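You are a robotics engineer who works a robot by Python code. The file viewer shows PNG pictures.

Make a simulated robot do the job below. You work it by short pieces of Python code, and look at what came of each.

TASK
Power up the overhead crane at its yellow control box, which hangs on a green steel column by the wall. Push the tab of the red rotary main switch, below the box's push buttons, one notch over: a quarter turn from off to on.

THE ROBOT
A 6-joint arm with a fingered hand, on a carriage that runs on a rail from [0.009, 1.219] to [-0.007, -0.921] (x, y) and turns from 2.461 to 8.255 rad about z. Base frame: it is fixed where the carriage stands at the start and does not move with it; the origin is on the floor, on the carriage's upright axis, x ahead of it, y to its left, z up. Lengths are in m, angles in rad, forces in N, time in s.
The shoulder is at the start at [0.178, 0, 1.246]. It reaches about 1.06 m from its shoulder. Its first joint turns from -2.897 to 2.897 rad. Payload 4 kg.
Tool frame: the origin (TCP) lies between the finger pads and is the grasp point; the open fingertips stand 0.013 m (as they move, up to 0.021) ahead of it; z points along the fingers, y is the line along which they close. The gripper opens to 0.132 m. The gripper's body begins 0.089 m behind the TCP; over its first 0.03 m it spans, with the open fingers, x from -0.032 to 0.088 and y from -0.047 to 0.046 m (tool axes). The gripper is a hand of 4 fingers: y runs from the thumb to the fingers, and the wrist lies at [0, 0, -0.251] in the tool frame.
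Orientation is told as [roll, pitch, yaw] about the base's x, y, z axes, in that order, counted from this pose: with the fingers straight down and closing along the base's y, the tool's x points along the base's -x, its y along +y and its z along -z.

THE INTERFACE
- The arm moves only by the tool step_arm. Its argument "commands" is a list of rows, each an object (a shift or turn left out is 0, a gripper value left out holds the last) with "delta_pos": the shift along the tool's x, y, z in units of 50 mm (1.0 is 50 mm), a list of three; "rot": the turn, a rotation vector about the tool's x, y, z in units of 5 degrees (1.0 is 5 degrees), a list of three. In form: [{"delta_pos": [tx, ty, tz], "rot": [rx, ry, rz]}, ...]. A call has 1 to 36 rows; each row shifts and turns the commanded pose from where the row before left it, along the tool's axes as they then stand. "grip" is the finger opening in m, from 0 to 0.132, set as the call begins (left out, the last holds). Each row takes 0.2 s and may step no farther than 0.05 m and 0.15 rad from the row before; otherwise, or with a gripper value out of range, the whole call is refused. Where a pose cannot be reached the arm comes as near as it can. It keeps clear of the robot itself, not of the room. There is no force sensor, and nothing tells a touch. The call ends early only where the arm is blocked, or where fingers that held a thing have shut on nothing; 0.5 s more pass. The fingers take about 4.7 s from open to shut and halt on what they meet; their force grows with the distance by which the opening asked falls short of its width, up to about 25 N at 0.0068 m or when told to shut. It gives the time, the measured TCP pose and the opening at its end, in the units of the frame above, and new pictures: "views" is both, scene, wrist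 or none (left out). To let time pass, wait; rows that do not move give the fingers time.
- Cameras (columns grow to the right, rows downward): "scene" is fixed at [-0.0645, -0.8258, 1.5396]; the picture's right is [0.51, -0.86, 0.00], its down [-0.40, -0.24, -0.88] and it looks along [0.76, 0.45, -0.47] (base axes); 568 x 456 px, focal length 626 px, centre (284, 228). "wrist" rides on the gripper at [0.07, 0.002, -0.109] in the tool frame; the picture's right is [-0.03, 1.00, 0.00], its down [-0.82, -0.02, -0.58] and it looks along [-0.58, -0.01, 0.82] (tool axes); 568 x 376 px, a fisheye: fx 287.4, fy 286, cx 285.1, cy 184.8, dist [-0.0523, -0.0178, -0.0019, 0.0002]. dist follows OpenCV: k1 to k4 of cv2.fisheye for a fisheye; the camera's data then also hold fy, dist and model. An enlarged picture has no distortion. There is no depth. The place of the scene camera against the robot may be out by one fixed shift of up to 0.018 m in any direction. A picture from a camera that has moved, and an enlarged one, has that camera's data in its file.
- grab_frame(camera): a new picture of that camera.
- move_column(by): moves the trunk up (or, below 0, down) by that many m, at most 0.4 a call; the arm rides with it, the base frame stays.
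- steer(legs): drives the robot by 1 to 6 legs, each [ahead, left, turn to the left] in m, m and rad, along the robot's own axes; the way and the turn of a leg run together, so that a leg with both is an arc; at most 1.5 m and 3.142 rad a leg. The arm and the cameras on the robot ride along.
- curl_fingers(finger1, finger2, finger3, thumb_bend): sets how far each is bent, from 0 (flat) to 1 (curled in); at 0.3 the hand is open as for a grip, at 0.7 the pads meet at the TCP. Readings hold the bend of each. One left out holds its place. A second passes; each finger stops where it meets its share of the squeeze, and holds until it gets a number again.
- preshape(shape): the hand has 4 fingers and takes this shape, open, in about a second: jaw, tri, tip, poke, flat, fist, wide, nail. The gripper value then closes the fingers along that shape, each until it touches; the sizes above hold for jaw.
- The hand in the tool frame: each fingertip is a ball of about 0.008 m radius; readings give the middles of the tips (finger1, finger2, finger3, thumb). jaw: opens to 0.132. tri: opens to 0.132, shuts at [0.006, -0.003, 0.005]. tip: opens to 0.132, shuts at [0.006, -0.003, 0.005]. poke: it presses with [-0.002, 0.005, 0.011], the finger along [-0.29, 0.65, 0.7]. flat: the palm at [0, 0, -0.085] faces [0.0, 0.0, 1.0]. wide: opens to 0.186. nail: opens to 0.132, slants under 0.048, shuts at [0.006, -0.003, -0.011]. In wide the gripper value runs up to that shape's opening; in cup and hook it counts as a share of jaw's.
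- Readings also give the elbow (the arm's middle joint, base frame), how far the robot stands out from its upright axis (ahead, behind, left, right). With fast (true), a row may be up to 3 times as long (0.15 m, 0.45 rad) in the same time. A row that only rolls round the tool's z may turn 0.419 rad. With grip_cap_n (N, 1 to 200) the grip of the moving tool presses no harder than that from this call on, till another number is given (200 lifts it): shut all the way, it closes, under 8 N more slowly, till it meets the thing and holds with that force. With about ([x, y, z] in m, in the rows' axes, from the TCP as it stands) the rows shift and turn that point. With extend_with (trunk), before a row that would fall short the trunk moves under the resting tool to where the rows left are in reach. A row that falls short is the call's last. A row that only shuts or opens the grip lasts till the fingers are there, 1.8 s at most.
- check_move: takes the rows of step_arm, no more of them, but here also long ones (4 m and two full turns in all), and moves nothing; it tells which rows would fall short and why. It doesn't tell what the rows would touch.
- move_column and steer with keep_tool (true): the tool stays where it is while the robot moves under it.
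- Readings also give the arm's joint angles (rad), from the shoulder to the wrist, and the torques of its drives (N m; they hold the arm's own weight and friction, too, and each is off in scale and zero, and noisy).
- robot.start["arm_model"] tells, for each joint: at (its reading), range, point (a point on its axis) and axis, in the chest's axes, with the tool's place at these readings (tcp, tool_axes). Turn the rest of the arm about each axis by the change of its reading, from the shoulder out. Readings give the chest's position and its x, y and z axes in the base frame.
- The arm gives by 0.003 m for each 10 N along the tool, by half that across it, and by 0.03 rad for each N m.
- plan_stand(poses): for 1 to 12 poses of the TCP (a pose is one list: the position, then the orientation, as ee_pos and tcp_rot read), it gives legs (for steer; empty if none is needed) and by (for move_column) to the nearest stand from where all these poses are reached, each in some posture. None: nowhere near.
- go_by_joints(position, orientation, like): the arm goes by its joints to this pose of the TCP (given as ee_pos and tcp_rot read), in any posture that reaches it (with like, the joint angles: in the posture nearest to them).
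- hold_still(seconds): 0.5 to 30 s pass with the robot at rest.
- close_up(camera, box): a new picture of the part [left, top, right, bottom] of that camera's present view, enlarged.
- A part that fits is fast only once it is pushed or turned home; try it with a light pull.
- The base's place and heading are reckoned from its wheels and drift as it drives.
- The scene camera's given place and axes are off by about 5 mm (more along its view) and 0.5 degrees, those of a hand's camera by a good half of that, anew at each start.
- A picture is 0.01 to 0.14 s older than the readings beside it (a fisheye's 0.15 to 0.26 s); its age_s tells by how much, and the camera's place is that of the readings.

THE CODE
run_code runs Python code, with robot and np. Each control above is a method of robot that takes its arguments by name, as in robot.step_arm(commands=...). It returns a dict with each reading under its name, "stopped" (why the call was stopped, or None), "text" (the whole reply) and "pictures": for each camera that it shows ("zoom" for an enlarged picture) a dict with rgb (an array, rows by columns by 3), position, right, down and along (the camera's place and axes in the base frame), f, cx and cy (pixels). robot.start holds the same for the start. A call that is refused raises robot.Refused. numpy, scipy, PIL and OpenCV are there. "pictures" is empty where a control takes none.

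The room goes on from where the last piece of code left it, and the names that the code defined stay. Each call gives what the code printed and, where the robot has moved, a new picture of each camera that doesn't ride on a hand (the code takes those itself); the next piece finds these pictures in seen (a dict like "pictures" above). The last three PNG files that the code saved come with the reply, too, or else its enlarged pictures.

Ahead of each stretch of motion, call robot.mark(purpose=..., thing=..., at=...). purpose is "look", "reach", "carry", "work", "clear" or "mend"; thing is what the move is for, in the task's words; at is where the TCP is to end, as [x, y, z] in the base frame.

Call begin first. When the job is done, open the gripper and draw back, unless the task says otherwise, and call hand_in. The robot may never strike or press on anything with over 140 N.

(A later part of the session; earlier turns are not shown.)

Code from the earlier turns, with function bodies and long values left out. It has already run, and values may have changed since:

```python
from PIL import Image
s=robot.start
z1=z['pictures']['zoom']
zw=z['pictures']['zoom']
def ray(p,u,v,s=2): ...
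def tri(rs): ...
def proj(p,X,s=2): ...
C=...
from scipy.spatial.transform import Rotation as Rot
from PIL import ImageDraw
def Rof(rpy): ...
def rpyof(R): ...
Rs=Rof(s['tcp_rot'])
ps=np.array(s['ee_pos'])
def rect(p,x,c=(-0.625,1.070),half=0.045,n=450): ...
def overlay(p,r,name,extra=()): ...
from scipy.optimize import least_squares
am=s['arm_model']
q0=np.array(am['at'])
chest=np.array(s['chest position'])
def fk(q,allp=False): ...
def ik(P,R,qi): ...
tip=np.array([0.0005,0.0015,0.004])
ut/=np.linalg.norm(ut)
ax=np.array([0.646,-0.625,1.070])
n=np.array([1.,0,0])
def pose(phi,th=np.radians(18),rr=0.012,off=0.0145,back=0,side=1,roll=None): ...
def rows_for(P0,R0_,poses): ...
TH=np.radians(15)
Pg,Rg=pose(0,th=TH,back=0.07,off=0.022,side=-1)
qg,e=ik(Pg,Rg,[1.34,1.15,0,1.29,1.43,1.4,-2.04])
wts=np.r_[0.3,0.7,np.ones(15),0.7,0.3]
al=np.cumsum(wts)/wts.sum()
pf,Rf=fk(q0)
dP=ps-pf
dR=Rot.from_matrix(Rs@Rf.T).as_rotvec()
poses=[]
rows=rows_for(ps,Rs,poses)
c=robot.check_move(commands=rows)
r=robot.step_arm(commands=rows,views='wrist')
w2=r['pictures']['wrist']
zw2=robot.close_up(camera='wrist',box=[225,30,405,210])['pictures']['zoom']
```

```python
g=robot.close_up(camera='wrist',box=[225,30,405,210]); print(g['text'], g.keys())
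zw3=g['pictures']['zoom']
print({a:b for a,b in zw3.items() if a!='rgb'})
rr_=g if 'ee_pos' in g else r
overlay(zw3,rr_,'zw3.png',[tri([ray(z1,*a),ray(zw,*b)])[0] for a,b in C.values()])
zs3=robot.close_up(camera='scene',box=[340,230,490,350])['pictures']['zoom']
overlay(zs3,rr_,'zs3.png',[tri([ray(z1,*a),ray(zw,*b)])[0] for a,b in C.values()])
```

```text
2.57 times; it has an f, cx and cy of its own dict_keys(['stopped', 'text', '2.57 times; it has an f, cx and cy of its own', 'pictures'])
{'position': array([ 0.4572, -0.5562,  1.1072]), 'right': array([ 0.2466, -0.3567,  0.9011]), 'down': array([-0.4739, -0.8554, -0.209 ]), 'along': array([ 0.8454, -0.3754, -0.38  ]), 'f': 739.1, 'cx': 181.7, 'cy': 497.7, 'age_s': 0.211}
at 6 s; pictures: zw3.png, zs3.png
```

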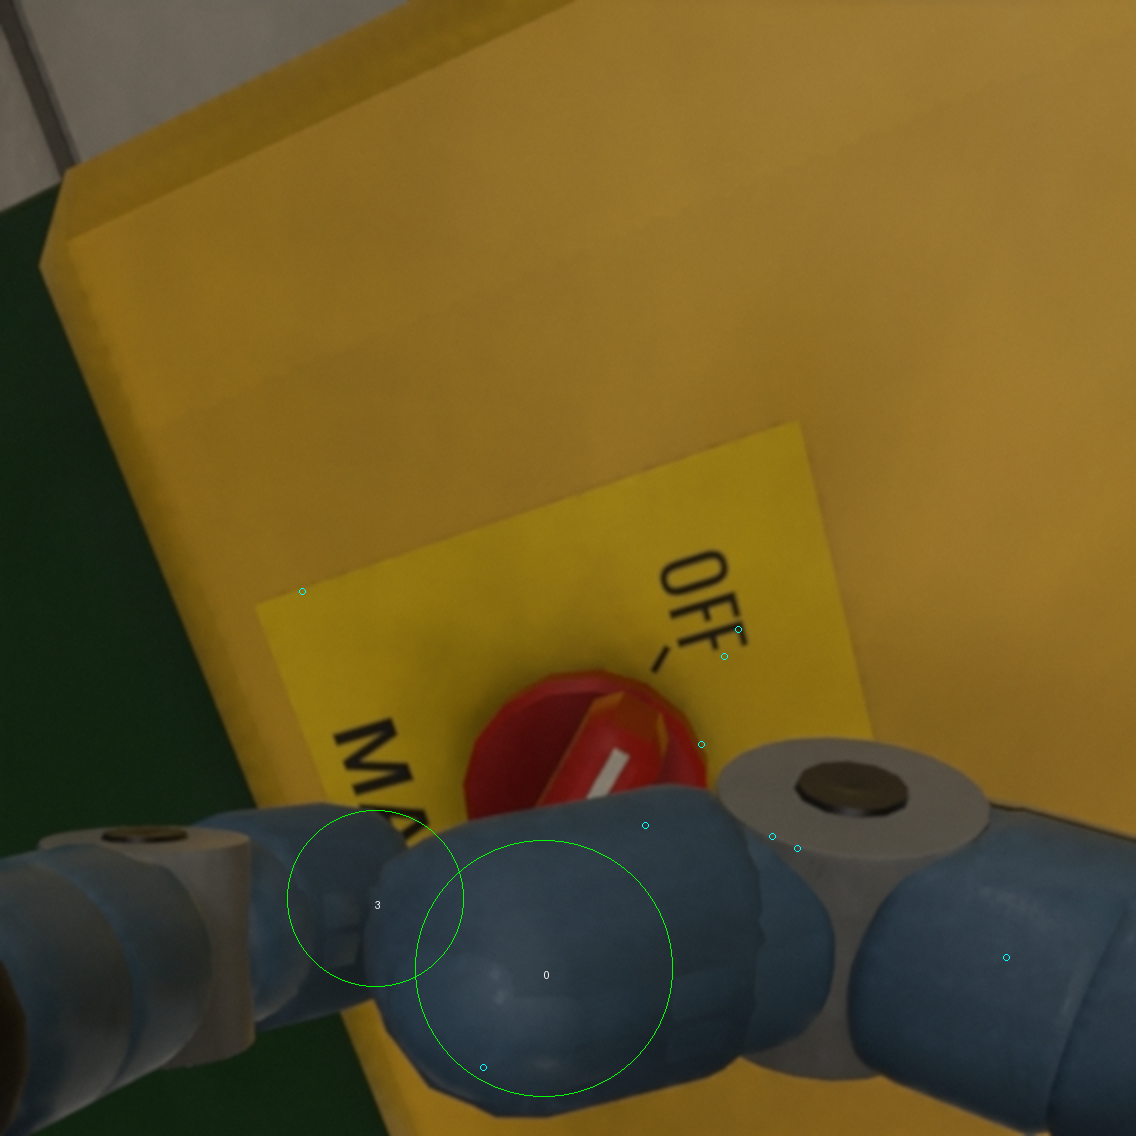

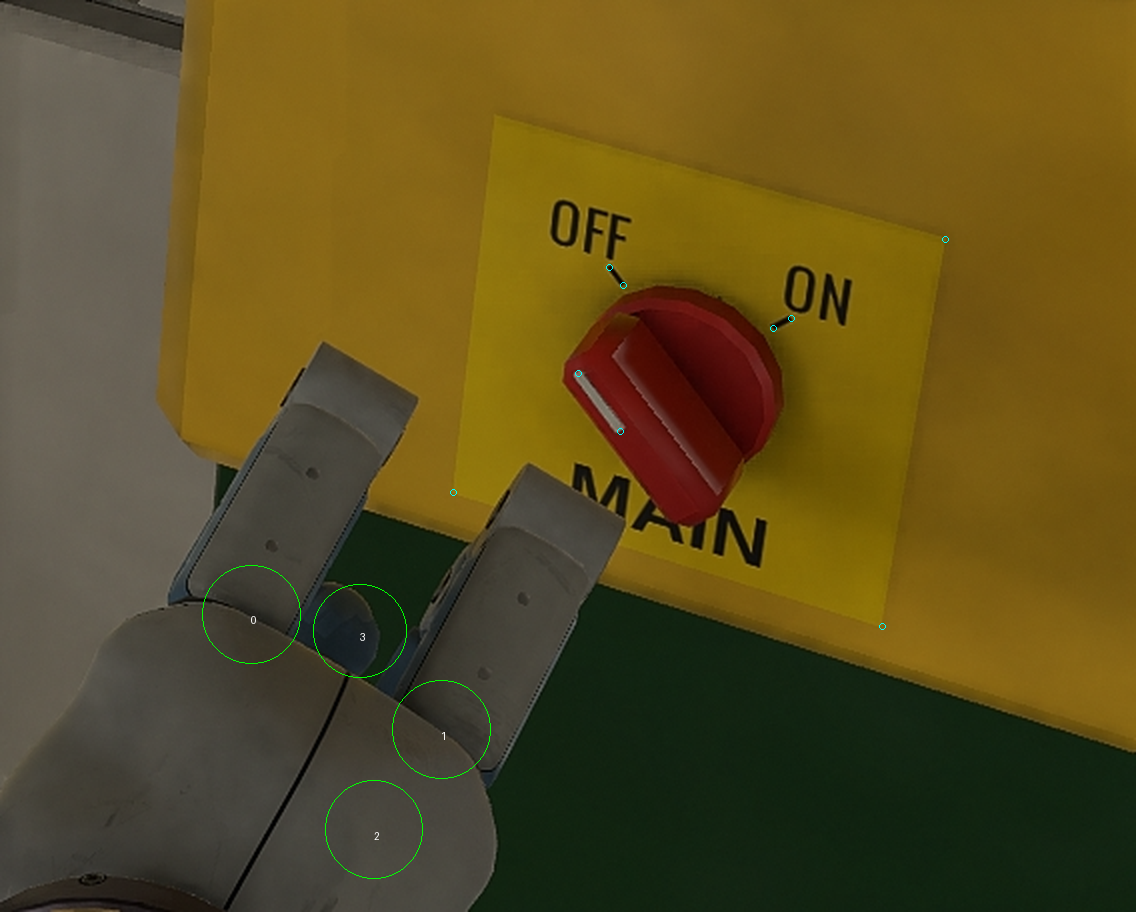

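```python
zw4=robot.close_up(camera='wrist',box=[410,15,568,185])['pictures']['zoom']
overlay(zw4,r,'zw4.png')
zs4=robot.close_up(camera='scene',box=[370,90,530,230])['pictures']['zoom']
overlay(zs4,r,'zs4.png')
zw5=robot.close_up(camera='wrist',box=[200,120,410,300])['pictures']['zoom']
overlay(zw5,r,'zw5.png')
```

```text
at 6 s; pictures: zw4.png, zs4.png, zw5.png
```

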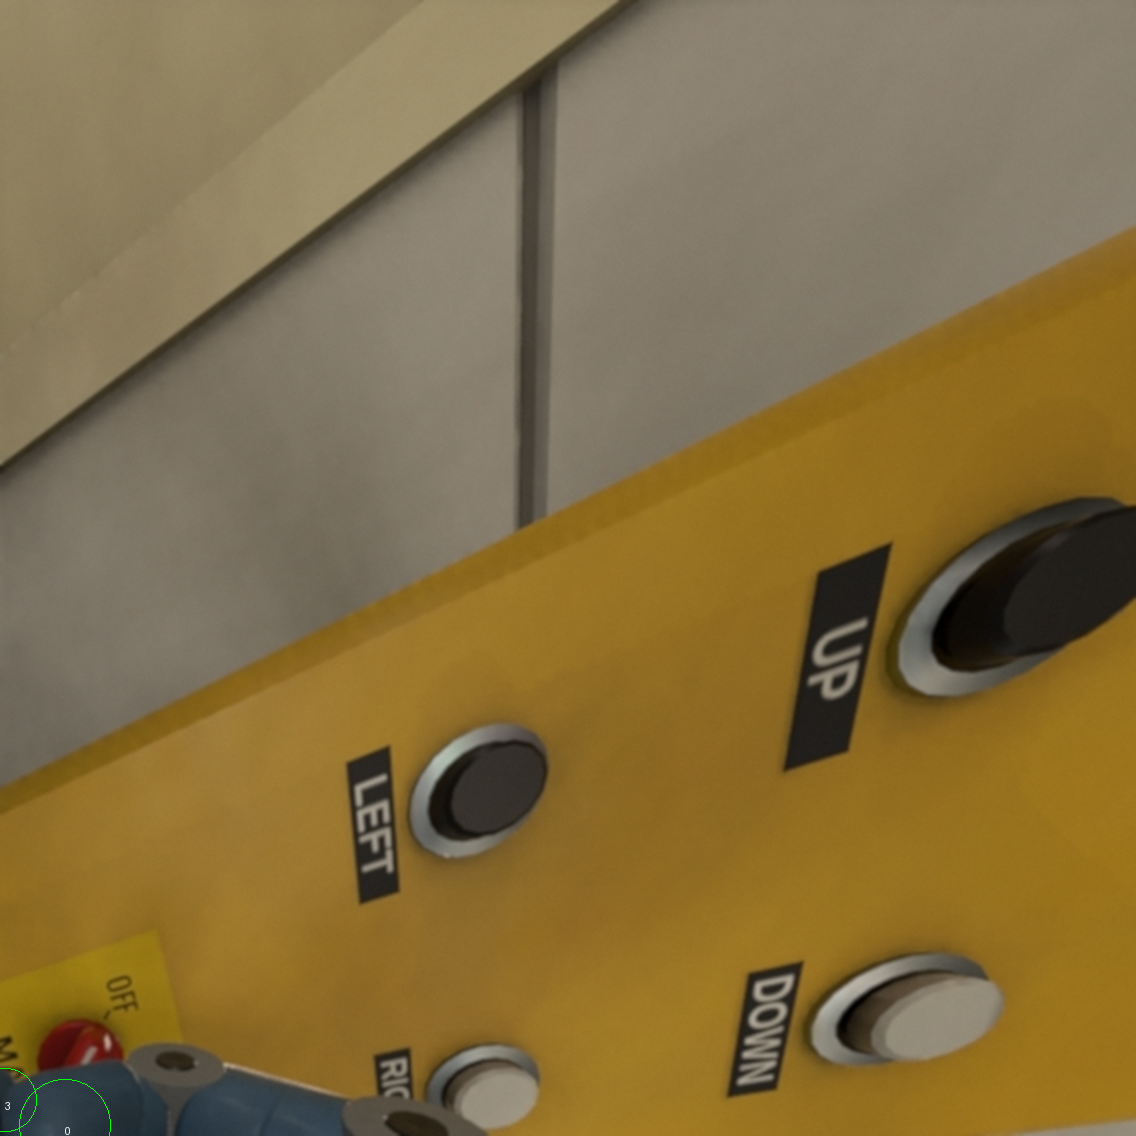

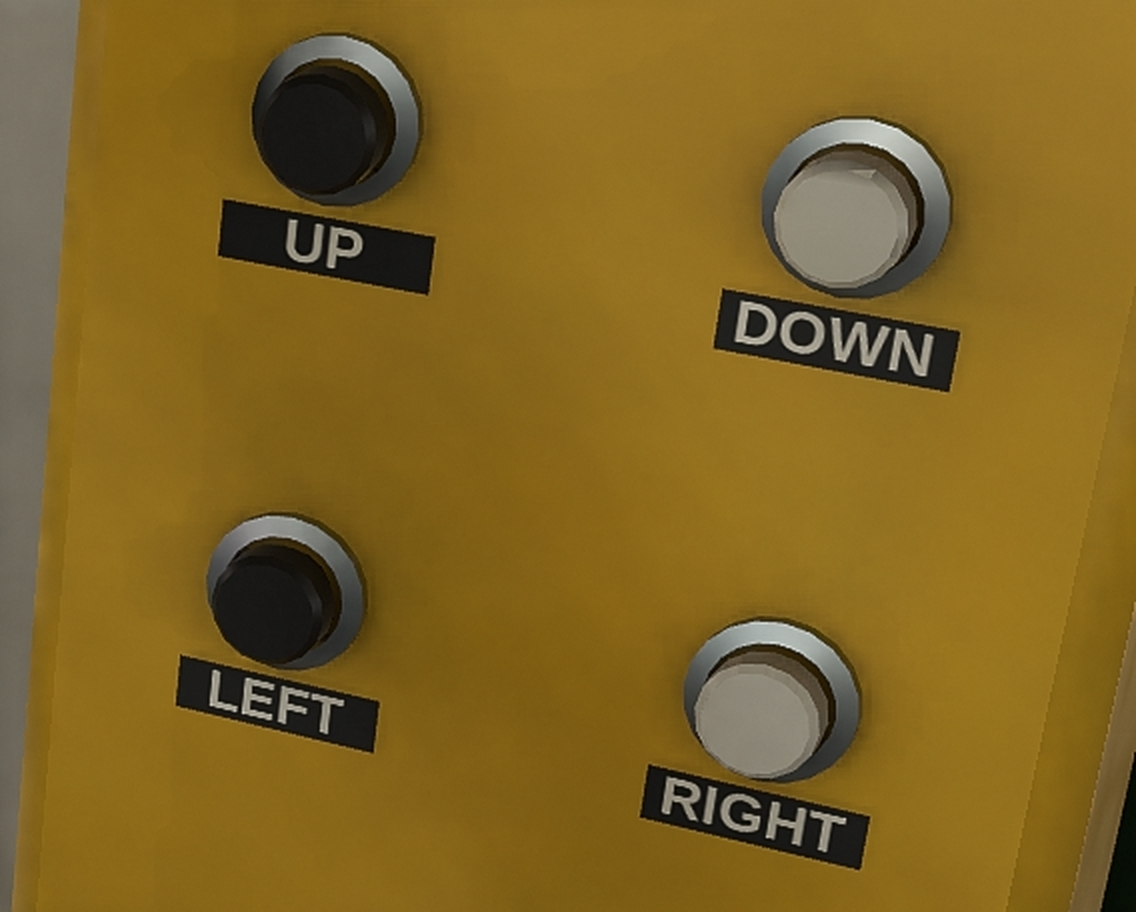

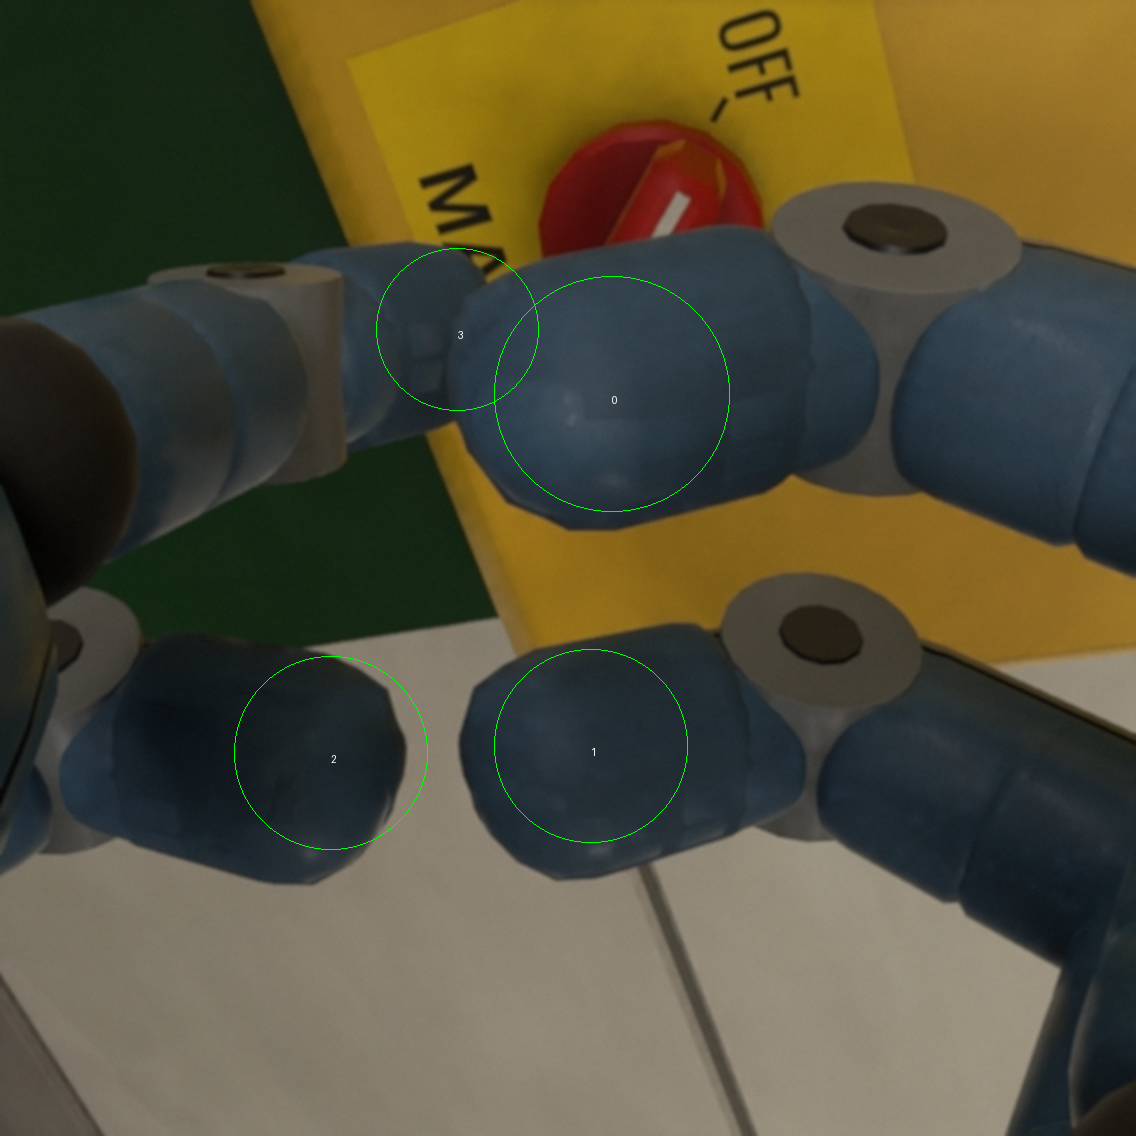

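```python
zh0=robot.close_up(camera='scene',box=[20,240,240,420])['pictures']['zoom']
obs=[]
for k,(a,b) in C.items(): obs+= [(k,'s',z1,a,1.5),(k,'w0',zw,b,1.5)]
obs+=[('TL','s',z1,(293,101),2),('TL','w1',zw3,(799,421),2),('BL','w1',zw3,(255,606),1.5),('offo','w1',zw3,(668,647),1.5),('offi','w1',zw3,(654,672),1.5),('wo','w1',zw3,(621,751),2)]
L={'up':([(224,199),(436,237),(429,295),(218,255)],[(892,542),(849,750),(783,772),(818,572)]),
'dn':([(722,288),(960,331),(949,392),(714,348)],[(803,961),(776,1092),(727,1097),(749,973)]),
'lf':([(181,655),(379,702),(374,753),(176,705)],[(389,746),(399,892),(360,904),(347,763)]),
'rt':([(648,764),(640,817)],[(409,1048),(374,1055)])}
for k,(A,B) in L.items():
    for i,(a,b) in enumerate(zip(A,B)): obs+=[(k+str(i),'s',zs4,a,1.5),(k+str(i),'w1',zw4,b,1.5)]
names=sorted({o[0] for o in obs})
X0=np.array([tri([ray(o[2],*o[3]) for o in obs if o[0]==k])[0] for k in names])
r1=r; R1=Rof(r1['tcp_rot']);P1=np.array(r1['ee_pos'])
tobs=[('s',zh0,ps+Rs@np.array(t),uv,8) for t,uv in zip(s['fingertips'],[(182,482),(337,380),(963,648),(826,780)])]
tobs+=[('w1',zw5,P1+R1@np.array(t),uv,10) for t,uv in zip(r1['fingertips'],[(572,400),(565,762),(302,768)])]
tobs+=[('s',zs3,P1+R1@np.array(r1['fingertips'][3]),(332,632),10)]
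def corr(p,c,x):
    p=dict(p)
    if c=='s': dt=x[0:3];dr=x[3:6]
    else:
        R=Rs if c=='w0' else R1; e=x[12:18] if c=='w0' else x[18:24]
        dt=R@x[6:9]+e[:3];dr=R@x[9:12]+e[3:]
    Q=Rot.from_rotvec(dr).as_matrix()
    p['position']=p['position']+dt
    for k in('right','down','along'):p[k]=Q@p[k]
    return p
sig=np.r_[[0.009]*3,[0.007]*3,[0.0025]*3,[0.004]*3,([0.0005]*3+[0.002]*3)*2]
pl=[i for i,k in enumerate(names) if k not in('wo','wi')]
def res(x):
    X=x[26:].reshape(-1,3); o=[x[:24]/sig]
    for k,c,p,uv,sg in obs: o.append((proj(corr(p,c,x),X[names.index(k)])-uv)/sg)
    for c,p,Y,uv,sg in tobs: o.append((proj(corr(p,c,x),Y)-uv)/sg)
    o.append((X[pl,0]-x[24]-x[25]*(X[pl,1]+0.625))/0.0006)
    return np.concatenate(o)
o=least_squares(res,np.r_[np.zeros(24),0.67,0,X0.ravel()],x_scale=0.001)
xb=o.x; cov=np.linalg.inv(o.jac.T@o.jac); sd=np.sqrt(np.diag(cov))
print('rms',np.sqrt(np.mean(o.fun**2)),np.abs(o.fun).max()); print(xb[:24].reshape(-1,6),xb[24:26])
XB=dict(zip(names,xb[26:].reshape(-1,3)))
for i,k in enumerate(names): print(k,XB[k],sd[26+3*i:29+3*i])
print('centre',np.mean([XB[k] for k in('TL','TR','BL','BR')],0))
```

```text
rms 0.41131585709292345 1.419381934828986
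[[-0.0041 -0.0026  0.0029  0.0018  0.0018 -0.0073]
 [ 0.0012  0.0022 -0.      0.0001  0.0029 -0.0019]
 [-0.     -0.0001 -0.0001  0.0013  0.0003 -0.0015]
 [-0.     -0.0001  0.0001 -0.002   0.0008  0.0012]] [0.6804 0.0117]
BL [ 0.6807 -0.5843  1.0183] [0.0018 0.0008 0.0011]
BR [ 0.6797 -0.6696  1.0181] [0.0018 0.001  0.0011]
TL [ 0.6808 -0.5849  1.1033] [0.0018 0.0008 0.0008]
TR [ 0.68   -0.6698  1.1028] [0.0018 0.001  0.0009]
dn0 [ 0.6801 -0.6569  1.2807] [0.0018 0.0012 0.0008]
dn1 [ 0.6794 -0.701   1.2804] [0.0018 0.0013 0.0009]
dn2 [ 0.6794 -0.7007  1.2687] [0.0018 0.0013 0.0008]
dn3 [ 0.6799 -0.657   1.269 ] [0.0018 0.0012 0.0008]
lf0 [ 0.6814 -0.556   1.1808] [0.0018 0.0009 0.0007]
lf1 [ 0.6808 -0.5997  1.1806] [0.0018 0.001  0.0007]
lf2 [ 0.6807 -0.5998  1.169 ] [0.0018 0.0009 0.0007]
lf3 [ 0.6811 -0.556   1.1694] [0.0018 0.0009 0.0007]
offi [ 0.6807 -0.6128  1.0749] [0.0017 0.0009 0.0009]
offo [ 0.6807 -0.6097  1.0779] [0.0017 0.0009 0.0008]
oni [ 0.6804 -0.6416  1.0748] [0.0018 0.0009 0.0009]
ono [ 0.6805 -0.6446  1.0778] [0.0018 0.001  0.0009]
rt0 [ 0.6802 -0.6561  1.1804] [0.0018 0.0011 0.0007]
rt1 [ 0.68   -0.6561  1.1687] [0.0018 0.0011 0.0007]
up0 [ 0.6812 -0.5568  1.2812] [0.0018 0.001  0.0008]
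up1 [ 0.6806 -0.6006  1.2811] [0.0018 0.0011 0.0008]
up2 [ 0.6806 -0.6006  1.2692] [0.0018 0.0011 0.0008]
up3 [ 0.6812 -0.5566  1.2694] [0.0018 0.001  0.0008]
wi [ 0.6511 -0.6239  1.0628] [0.0017 0.0009 0.0009]
wo [ 0.6515 -0.6148  1.0724] [0.0016 0.0008 0.0008]
centre [ 0.6803 -0.6271  1.0606]
at 6 s; pictures: 021_zoom.png
```

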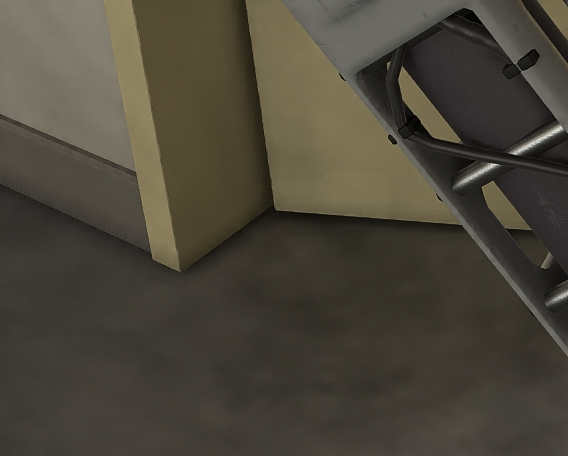

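```python
c0=np.array([0.6803,-0.6271,1.0605]); n=np.array([1,-0.009,0]);n/=np.linalg.norm(n)
ey=np.cross([0,0,1],n); ez=np.array([0,0,1.])
def model(p,name,phi=0,crop=None,hl=0.019,ht=0.0063,h=0.029,hd=0.007,rd=0.019):
    S=4
    im=Image.fromarray(np.clip(p['rgb']*1.6,0,255).astype('uint8')).resize((p['rgb'].shape[1]*S,p['rgb'].shape[0]*S),Image.LANCZOS); d=ImageDraw.Draw(im)
    Rk=Rot.from_rotvec(n*phi).as_matrix(); a=Rk@(ey+ez)/2**.5; b=Rk@(-ey+ez)/2**.5
    for hh in (hd,h):
        d.line([tuple(proj(p,c0-n*hh+a*hl*i+b*ht*j,S)) for i,j in((1,1),(1,-1),(-1,-1),(-1,1),(1,1))],fill='cyan')
    for hh in (0,hd):
        d.line([tuple(proj(p,c0-n*hh+rd*(a*np.cos(t)+b*np.sin(t)),S)) for t in np.linspace(0,6.2832,50)],fill='white')
    u,v=proj(p,c0-n*0.015,S); q=S*p['f']*0.035/((c0-p['position'])@p['along'])
    return im.crop((u-q,v-q,u+q,v+q)).resize((520,520),Image.LANCZOS)
ims=[model(corr(z1,'s',xb),''),model(corr(zw,'w0',xb),''),model(corr(zw3,'w1',xb),'')]
Image.fromarray(np.hstack([np.array(i) for i in ims])).save('m.png')
```

```text
at 6 s; pictures: m.png
```

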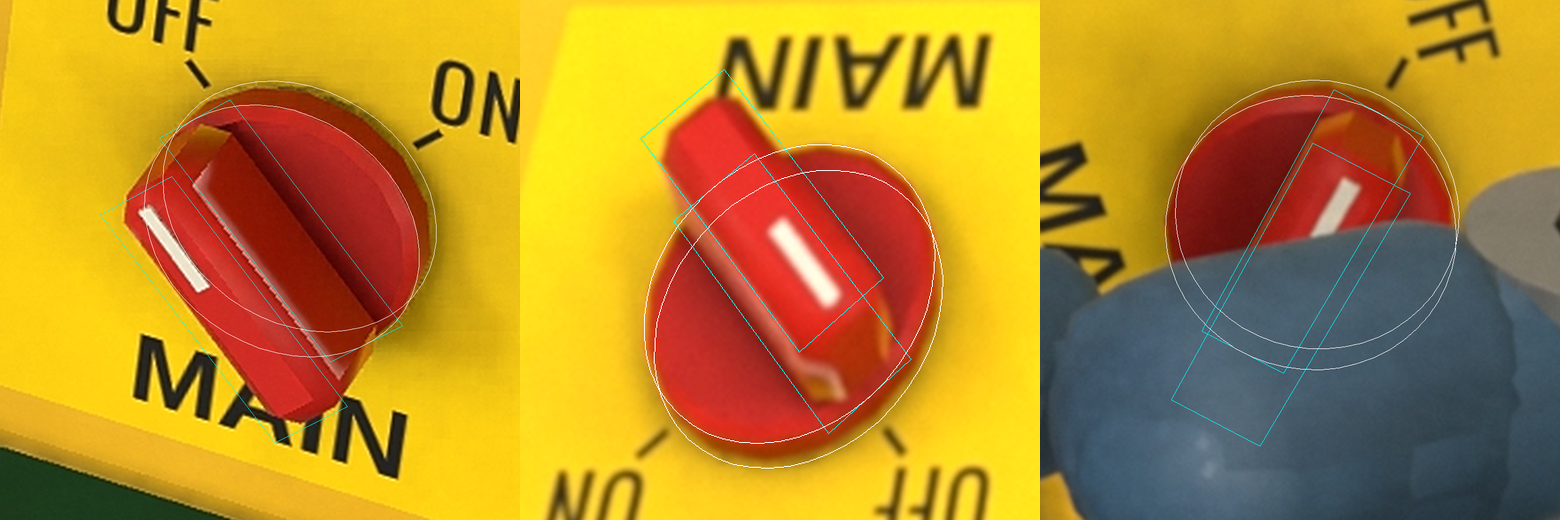

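```python
tip=np.array([0.0002,0.0008,0.0045])
def pose(phi,th=TH,rr=0.012,off=0.0145,h=0.0185):
    Rk=Rot.from_rotvec(n*phi).as_matrix(); a=Rk@(ey+ez)/2**.5; u=Rk@(-ey+ez)/2**.5
    X=c0+a*rr-u*off-n*h
    nt=np.sin(th)*ut+np.cos(th)*np.array([0,0,1.]); u2=np.cos(th)*ut-np.sin(th)*np.array([0,0,1.])
    R=np.c_[n,u,np.cross(n,u)]@np.c_[nt,u2,np.cross(nt,u2)].T
    return X-R@tip,R
def where(r,phi=0):
    X=np.array(r['ee_pos'])+Rof(r['tcp_rot'])@np.array(r['fingertips'][3])-c0
    Rk=Rot.from_rotvec(n*phi).as_matrix(); a=Rk@(ey+ez)/2**.5; u=Rk@(-ey+ez)/2**.5
    return np.array([X@a,-X@u,-X@n])
Pa,Ra=pose(0,off=0.020)
d=Pa-P1; dn=n*(d@n); dl=d-dn; dr=Rot.from_matrix(Ra@R1.T).as_rotvec()
poses=[(P1+dn*a+dl*min(1,a*1.6),Rot.from_rotvec(dr*min(1,a*1.6)).as_matrix()@R1) for a in (0.1,0.28,0.48,0.66,0.8,0.9,0.97,1)]
robot.mark(purpose='reach',thing='tab of the red rotary main switch',at=Pa.tolist())
r2=robot.step_arm(commands=rows_for(P1,R1,poses))
print(r2['text']); print(Pa,rpyof(Ra),where(r2))
def look(r):
    a=robot.close_up(camera='scene',box=[365,230,495,335])['pictures']['zoom']
    overlay(corr(a,'s',xb),r,'a.png')
    b=robot.close_up(camera='wrist',box=[200,100,410,290])['pictures']['zoom']
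    R=Rof(r['tcp_rot']); b=dict(b); b['position']=b['position']+R@xb[6:9]; Q=Rot.from_rotvec(R@xb[9:12]).as_matrix()
    for k in('right','down','along'):b[k]=Q@b[k]
    overlay(b,r,'b.png',list(XB.values()))
    return corr(a,'s',xb),b
a2,b2=look(r2)
```

```text
t: 7.9
ee_pos: [0.6594, -0.6049, 1.0575]
tcp_rot: [1.379, 0.375, -1.468]
grip_width: 0.0
shape: poke
bend: [0.81, 0.81, 0.81, 0.31]
fingertips: [[0.018, 0.0108, -0.0335], [-0.0175, 0.0107, -0.0334], [-0.017, -0.0109, -0.0341], [-0.0001, 0.0002, 0.0048]]
joint angles: [1.22, 1.213, 0.0, 1.204, 1.583, 1.321, -2.025]
joint torques: [-1.1, -42.9, 1.34, -4.96, 1.09, 0.96, -0.23]
elbow: [0.3209, -0.3862, 1.3568]
joints allow a turn about the tool's z of: [4.887, -0.873]
trunk travel left (down, up): [-0.56, 0.068]
robot x, y, heading: [-0.0023, -0.0021, -0.001]
stands out: [0.676, 0.3, 1.45, 1.152]
chest position: [0.1788, 0.0004, 1.2461]
chest axes: [[1.0, 0.0, 0.0], [0.0, 1.0, 0.0], [0.0, 0.0, 1.0]]
[ 0.6575 -0.605   1.0549] [ 1.3727  0.3763 -1.4662] [0.0134 0.0187 0.0164]
at 8 s; pictures: scene, a.png, b.png
```

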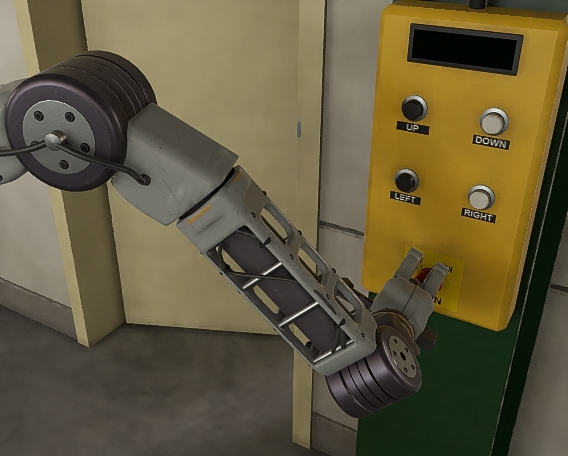

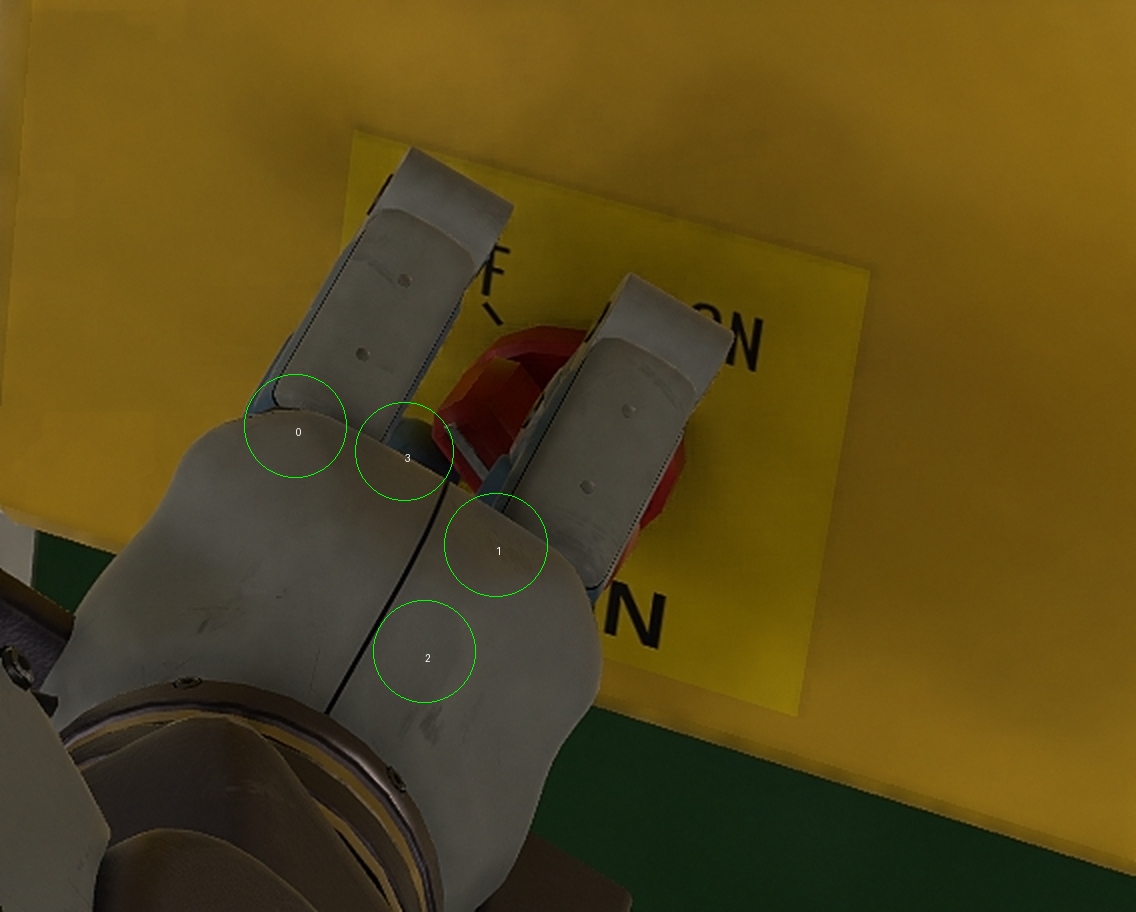

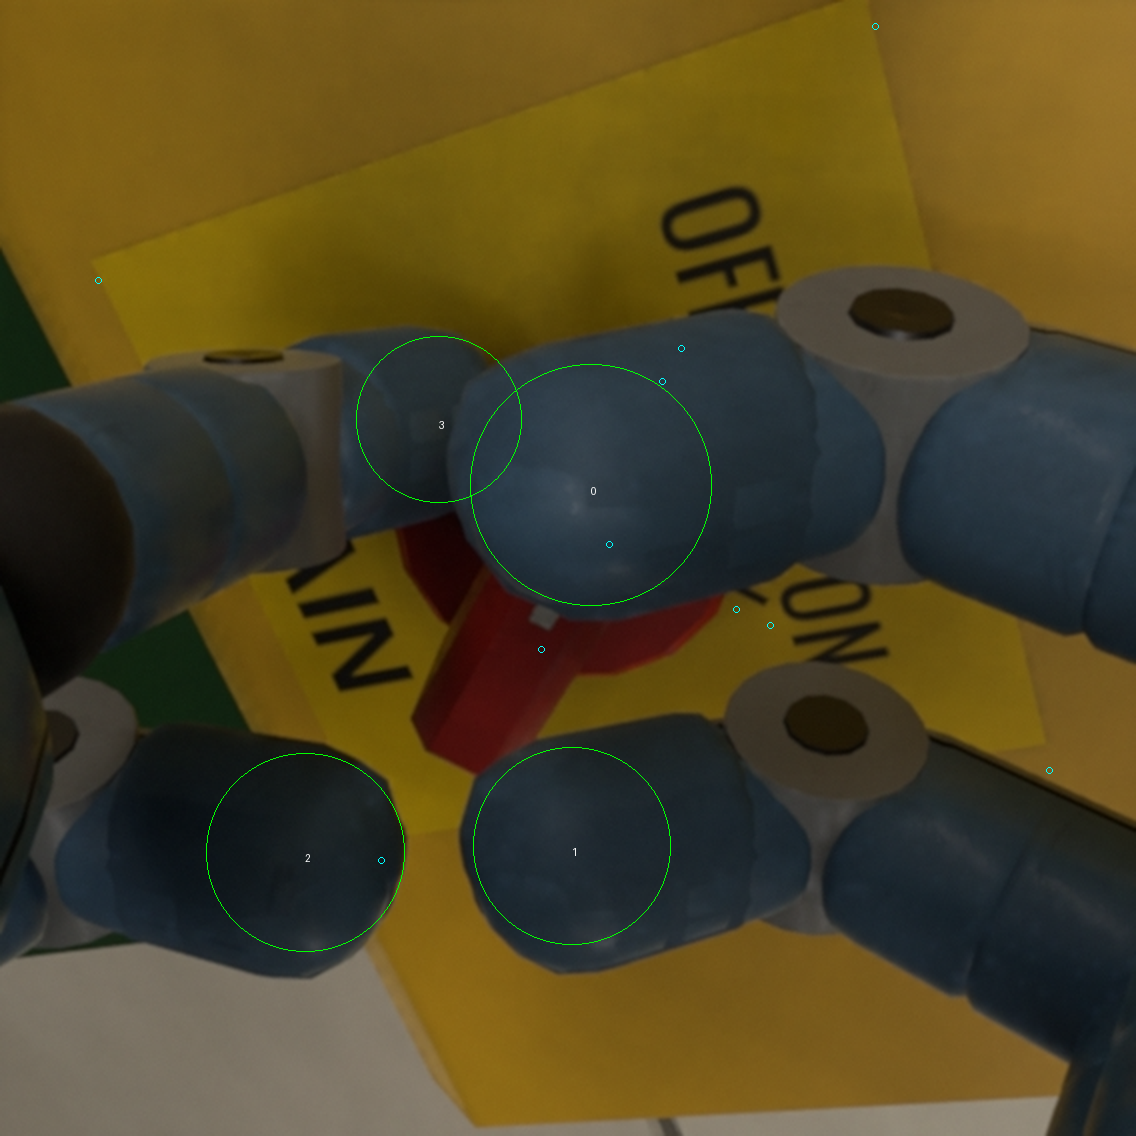

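```python
def pnp(r,b,pts):
    P=np.array(r['ee_pos']);R=Rof(r['tcp_rot'])
    def f(e):
        p=dict(b);Q=Rot.from_rotvec(e[3:]).as_matrix()
        p['position']=P+e[:3]+Q@(b['position']-P)
        for k in('right','down','along'):p[k]=Q@b[k]
        return np.concatenate([e[:3]/0.0015,e[3:]/0.003]+[(proj(p,XB[k])-uv)/3 for k,uv in pts.items()])
    o=least_squares(f,np.zeros(6),x_scale=0.001); print(o.x,o.fun)
    return P+o.x[:3],Rot.from_rotvec(o.x[3:]).as_matrix()@R
P2,R2=pnp(r2,b2,{'TL':(868,-2),'BL':(91,260),'TR':(1044,743),'wi':(541,625),'ono':(765,599)})
print(P2,where({'ee_pos':P2,'tcp_rot':rpyof(R2),'fingertips':r2['fingertips']}))
poses=[pose(0,off=0.0165,h=0.018),pose(np.radians(2),off=0.014,h=0.018)]+[pose(np.radians(a),off=0.014,h=0.018) for a in (6,12,18,24,30,36,42,48,54,60,66,72,77,80)]
rows=rows_for(P2,R2,poses)
print(robot.check_move(commands=rows)['text'])
```

```text
[-0.0013 -0.0022 -0.0001  0.0016 -0.0022 -0.0028] [-0.8439 -1.4713 -0.0481  0.523  -0.7324 -0.931   0.1281  0.0555  0.8105
 -0.1808  0.2556  0.7275 -1.24   -1.0265  0.3375  1.0107]
[ 0.6581 -0.6071  1.0574] [0.0118 0.0171 0.0176]
every row is in reach
fingertips at the last pose, as now bent (base frame): [[0.628, -0.643, 1.088], [0.632, -0.636, 1.053], [0.627, -0.615, 1.057], [0.665, -0.621, 1.078]]
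at 8 s; pictures: scene
```

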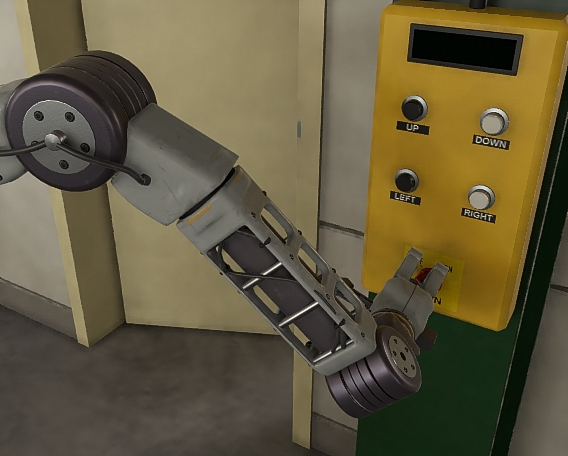

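```python
H=0.019
poses=[pose(0,off=0.015,h=H),pose(np.radians(3),off=0.014,h=H)]+[pose(np.radians(a),off=0.014,h=H) for a in (8,14,20,26,32,38,44,50,56,62,68,74,79,83,85)]
rows=rows_for(P2,R2,poses)
robot.mark(purpose='work',thing='tab of the red rotary main switch',at=poses[-1][0].tolist())
r3=robot.step_arm(commands=rows)
print(r3['text']); print(poses[-1][0],rpyof(poses[-1][1]),where(r3,np.radians(85)),where(r3,np.radians(90)))
a3,b3=look(r3)
```

```text
t: 11.7
ee_pos: [0.6603, -0.6237, 1.078]
tcp_rot: [-2.149, 1.259, 1.211]
grip_width: 0.0
shape: poke
bend: [0.81, 0.81, 0.81, 0.31]
fingertips: [[0.018, 0.0108, -0.0335], [-0.0175, 0.0107, -0.0334], [-0.017, -0.0109, -0.0341], [0.0002, 0.0033, 0.004]]
joint angles: [1.23, 1.395, 0.0, 0.988, 1.791, 1.593, -0.557]
joint torques: [-0.24, -42.9, 0.56, -5.4, 0.99, 0.81, -0.32]
elbow: [0.32, -0.3985, 1.2779]
joints allow a turn about the tool's z of: [3.491, -2.443]
trunk travel left (down, up): [-0.56, 0.068]
robot x, y, heading: [-0.0023, -0.0021, -0.001]
stands out: [0.677, 0.3, 1.45, 1.152]
chest position: [0.1788, 0.0004, 1.246]
chest axes: [[1.0, -0.0001, 0.0], [0.0001, 1.0, 0.0], [0.0, 0.0, 1.0]]
[ 0.6568 -0.624   1.078 ] [-2.1491  1.2615  1.208 ] [0.0129 0.0119 0.0154] [0.0118 0.013  0.0154]
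at 12 s; pictures: scene, a.png, b.png
```

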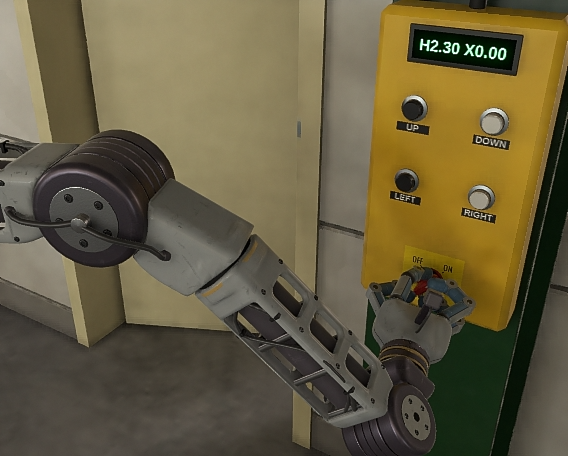

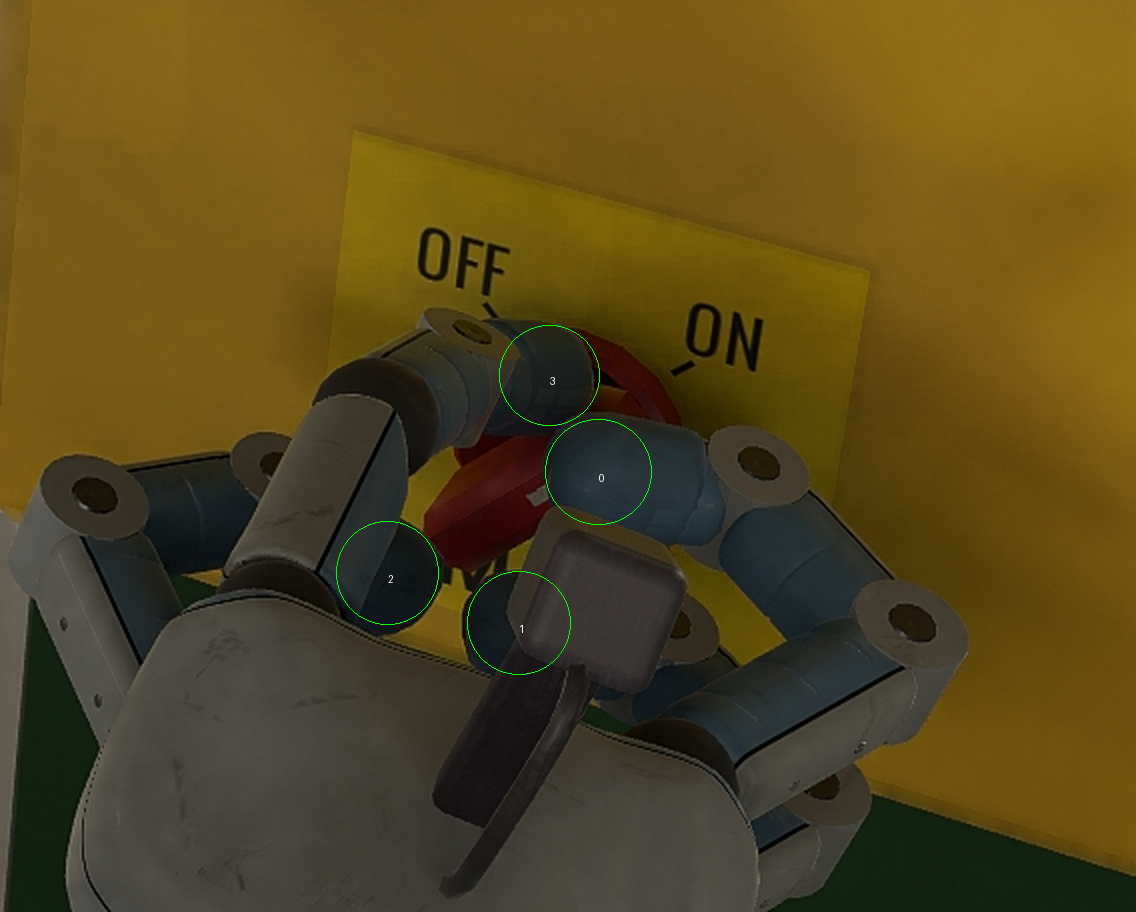

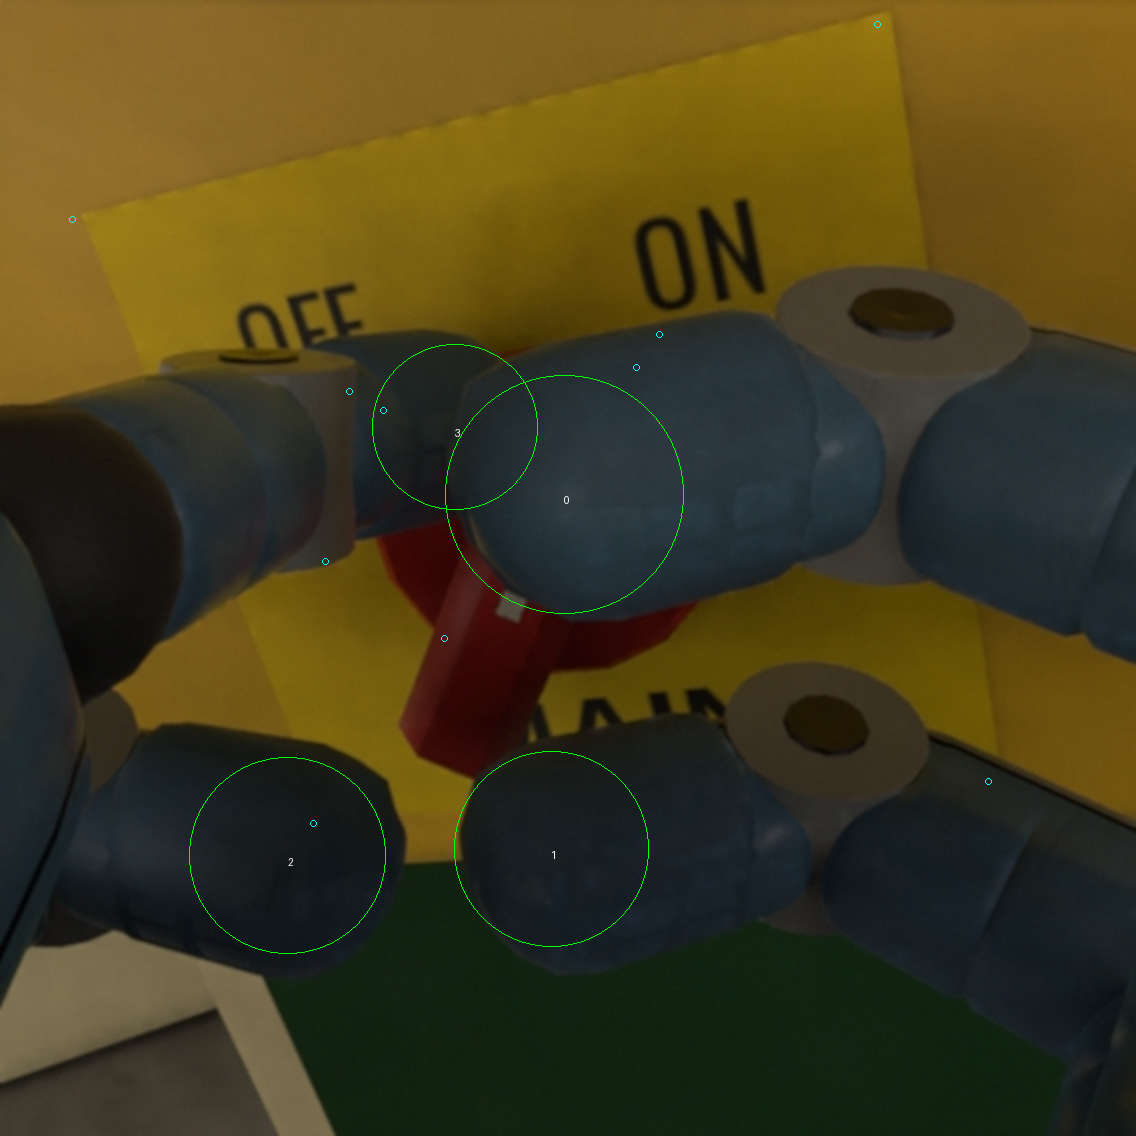

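```python
ims=[model(a3,'',np.pi/2,hl=0.0175,ht=0.006),model(b3,'',np.pi/2,hl=0.0175,ht=0.006)]
top=np.hstack([np.array(i) for i in ims])
bot=np.hstack([rect(p,0.6513,c=(c0[1],c0[2]),half=0.03,n=520) for p in (a3,b3)])
Image.fromarray(np.vstack([top,bot])).save('m.png')
def onplane(p,uv,x):
    o_,d_=ray(p,*uv); return o_+d_*(x-o_[0])/d_[0]
def ang(p,A,B,x=0.654):
    d=onplane(p,B,x)-onplane(p,A,x); return 135-np.degrees(np.arctan2(d[2],-d[1]))
print(ang(b3,(400,725),(467,560)),ang(b2,(412,719),(485,572)),ang(a3,(430,507),(520,437)))
```

```text
Traceback (most recent call last):
  File "code16", line 4, in <module>
    bot=np.hstack([rect(p,0.6513,c=(c0[1],c0[2]),half=0.03,n=520) for p in (a3,b3)])
                   ~~~~^^^^^^^^^^^^^^^^^^^^^^^^^^^^^^^^^^^^^^^^^^
  File "code4", line 25, in rect
    o[i,::4]=255;o[::4,i]=255
    ~^^^^^^^
IndexError: index 606 is out of bounds for axis 0 with size 520
at 12 s; pictures: none, as the robot has not moved
```

```python
bot=np.hstack([rect(p,0.6513,c=(c0[1],c0[2]),half=0.041,n=520) for p in (a3,b3)])
Image.fromarray(np.vstack([top,bot])).save('m.png')
def onplane(p,uv,x):
    o_,d_=ray(p,*uv); return o_+d_*(x-o_[0])/d_[0]
def ang(p,A,B,x=0.654):
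    d=onplane(p,B,x)-onplane(p,A,x); return 135-np.degrees(np.arctan2(d[2],-d[1]))
print(ang(b3,(400,725),(467,560)),ang(b2,(412,719),(485,572)),ang(a3,(430,507),(520,437)))
```

```text
80.00873163121994 -2.1540510064279204 81.66555726571463
at 12 s; pictures: m.png
```

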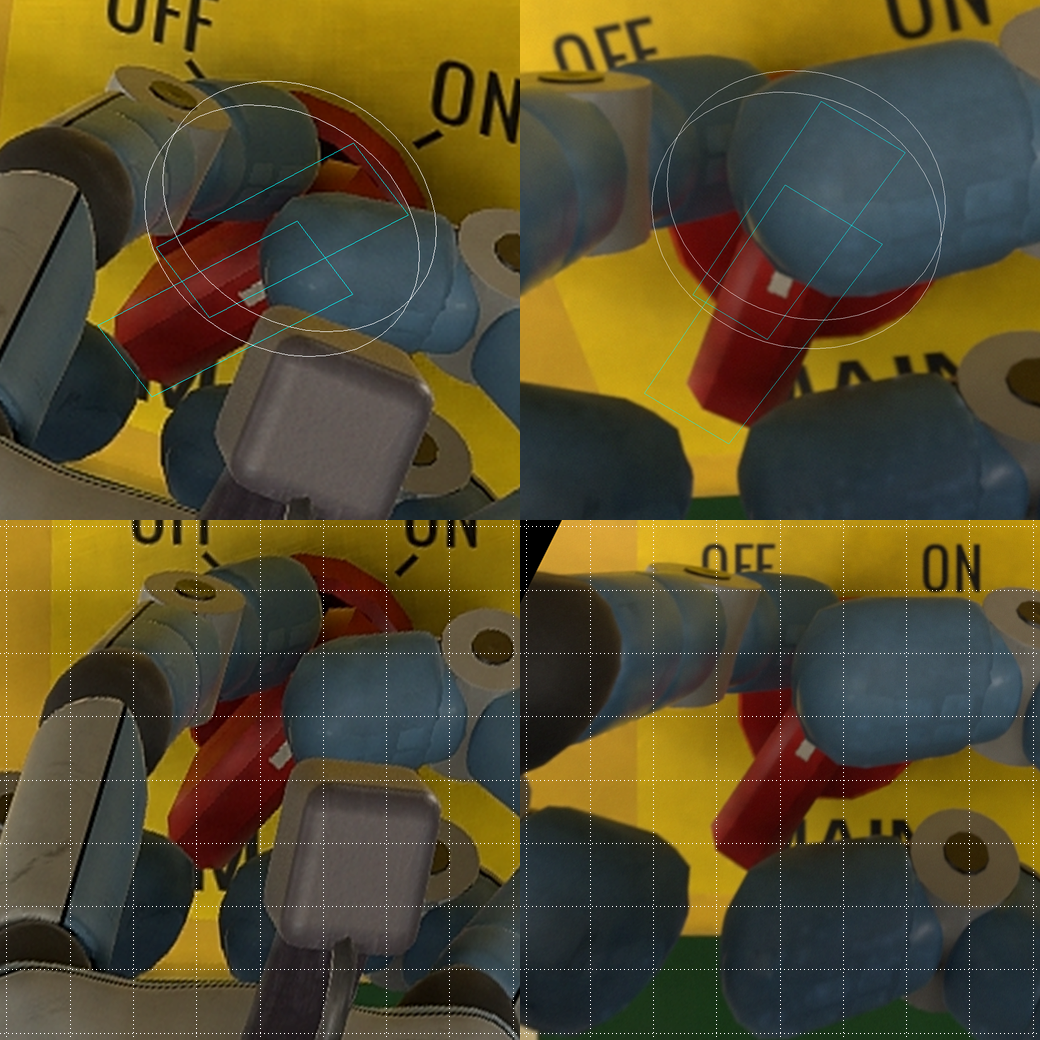

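```python
Pc,Rc=poses[-1]
poses=[pose(np.radians(a),off=0.014,h=h) for a,h in ((89,H+0.001),(93,H+0.0015))]
robot.mark(purpose='work',thing='tab of the red rotary main switch',at=poses[-1][0].tolist())
r4=robot.step_arm(commands=rows_for(Pc,Rc,poses))
print(r4['text']); print(where(r4,np.radians(90)))
a4,b4=look(r4)
top=np.hstack([np.array(model(p,'',np.pi/2,hl=0.0175,ht=0.006)) for p in (a4,b4)])
bot=np.hstack([rect(p,0.6513,c=(c0[1],c0[2]),half=0.041,n=520) for p in (a4,b4)])
Image.fromarray(np.vstack([top,bot])).save('m.png')
```

```text
t: 12.6
ee_pos: [0.6576, -0.6266, 1.0773]
tcp_rot: [-2.034, 1.125, 1.319]
grip_width: 0.0
shape: poke
bend: [0.81, 0.81, 0.81, 0.31]
fingertips: [[0.018, 0.0108, -0.0335], [-0.0175, 0.0107, -0.0334], [-0.017, -0.0109, -0.0341], [0.0002, -0.0001, 0.0065]]
joint angles: [1.232, 1.4, 0.0, 0.998, 1.826, 1.6, -0.438]
joint torques: [-0.86, -43.35, 0.61, -5.13, 1.06, 1.24, -0.26]
elbow: [0.3177, -0.3975, 1.2779]
joints allow a turn about the tool's z of: [3.316, -2.443]
trunk travel left (down, up): [-0.56, 0.068]
robot x, y, heading: [-0.0023, -0.0021, -0.001]
stands out: [0.675, 0.3, 1.45, 1.152]
chest position: [0.1788, 0.0004, 1.246]
chest axes: [[1.0, 0.0, 0.0], [0.0, 1.0, 0.0], [0.0, 0.0, 1.0]]
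[0.0119 0.0139 0.0165]
at 13 s; pictures: scene, a.png, b.png, m.png
```

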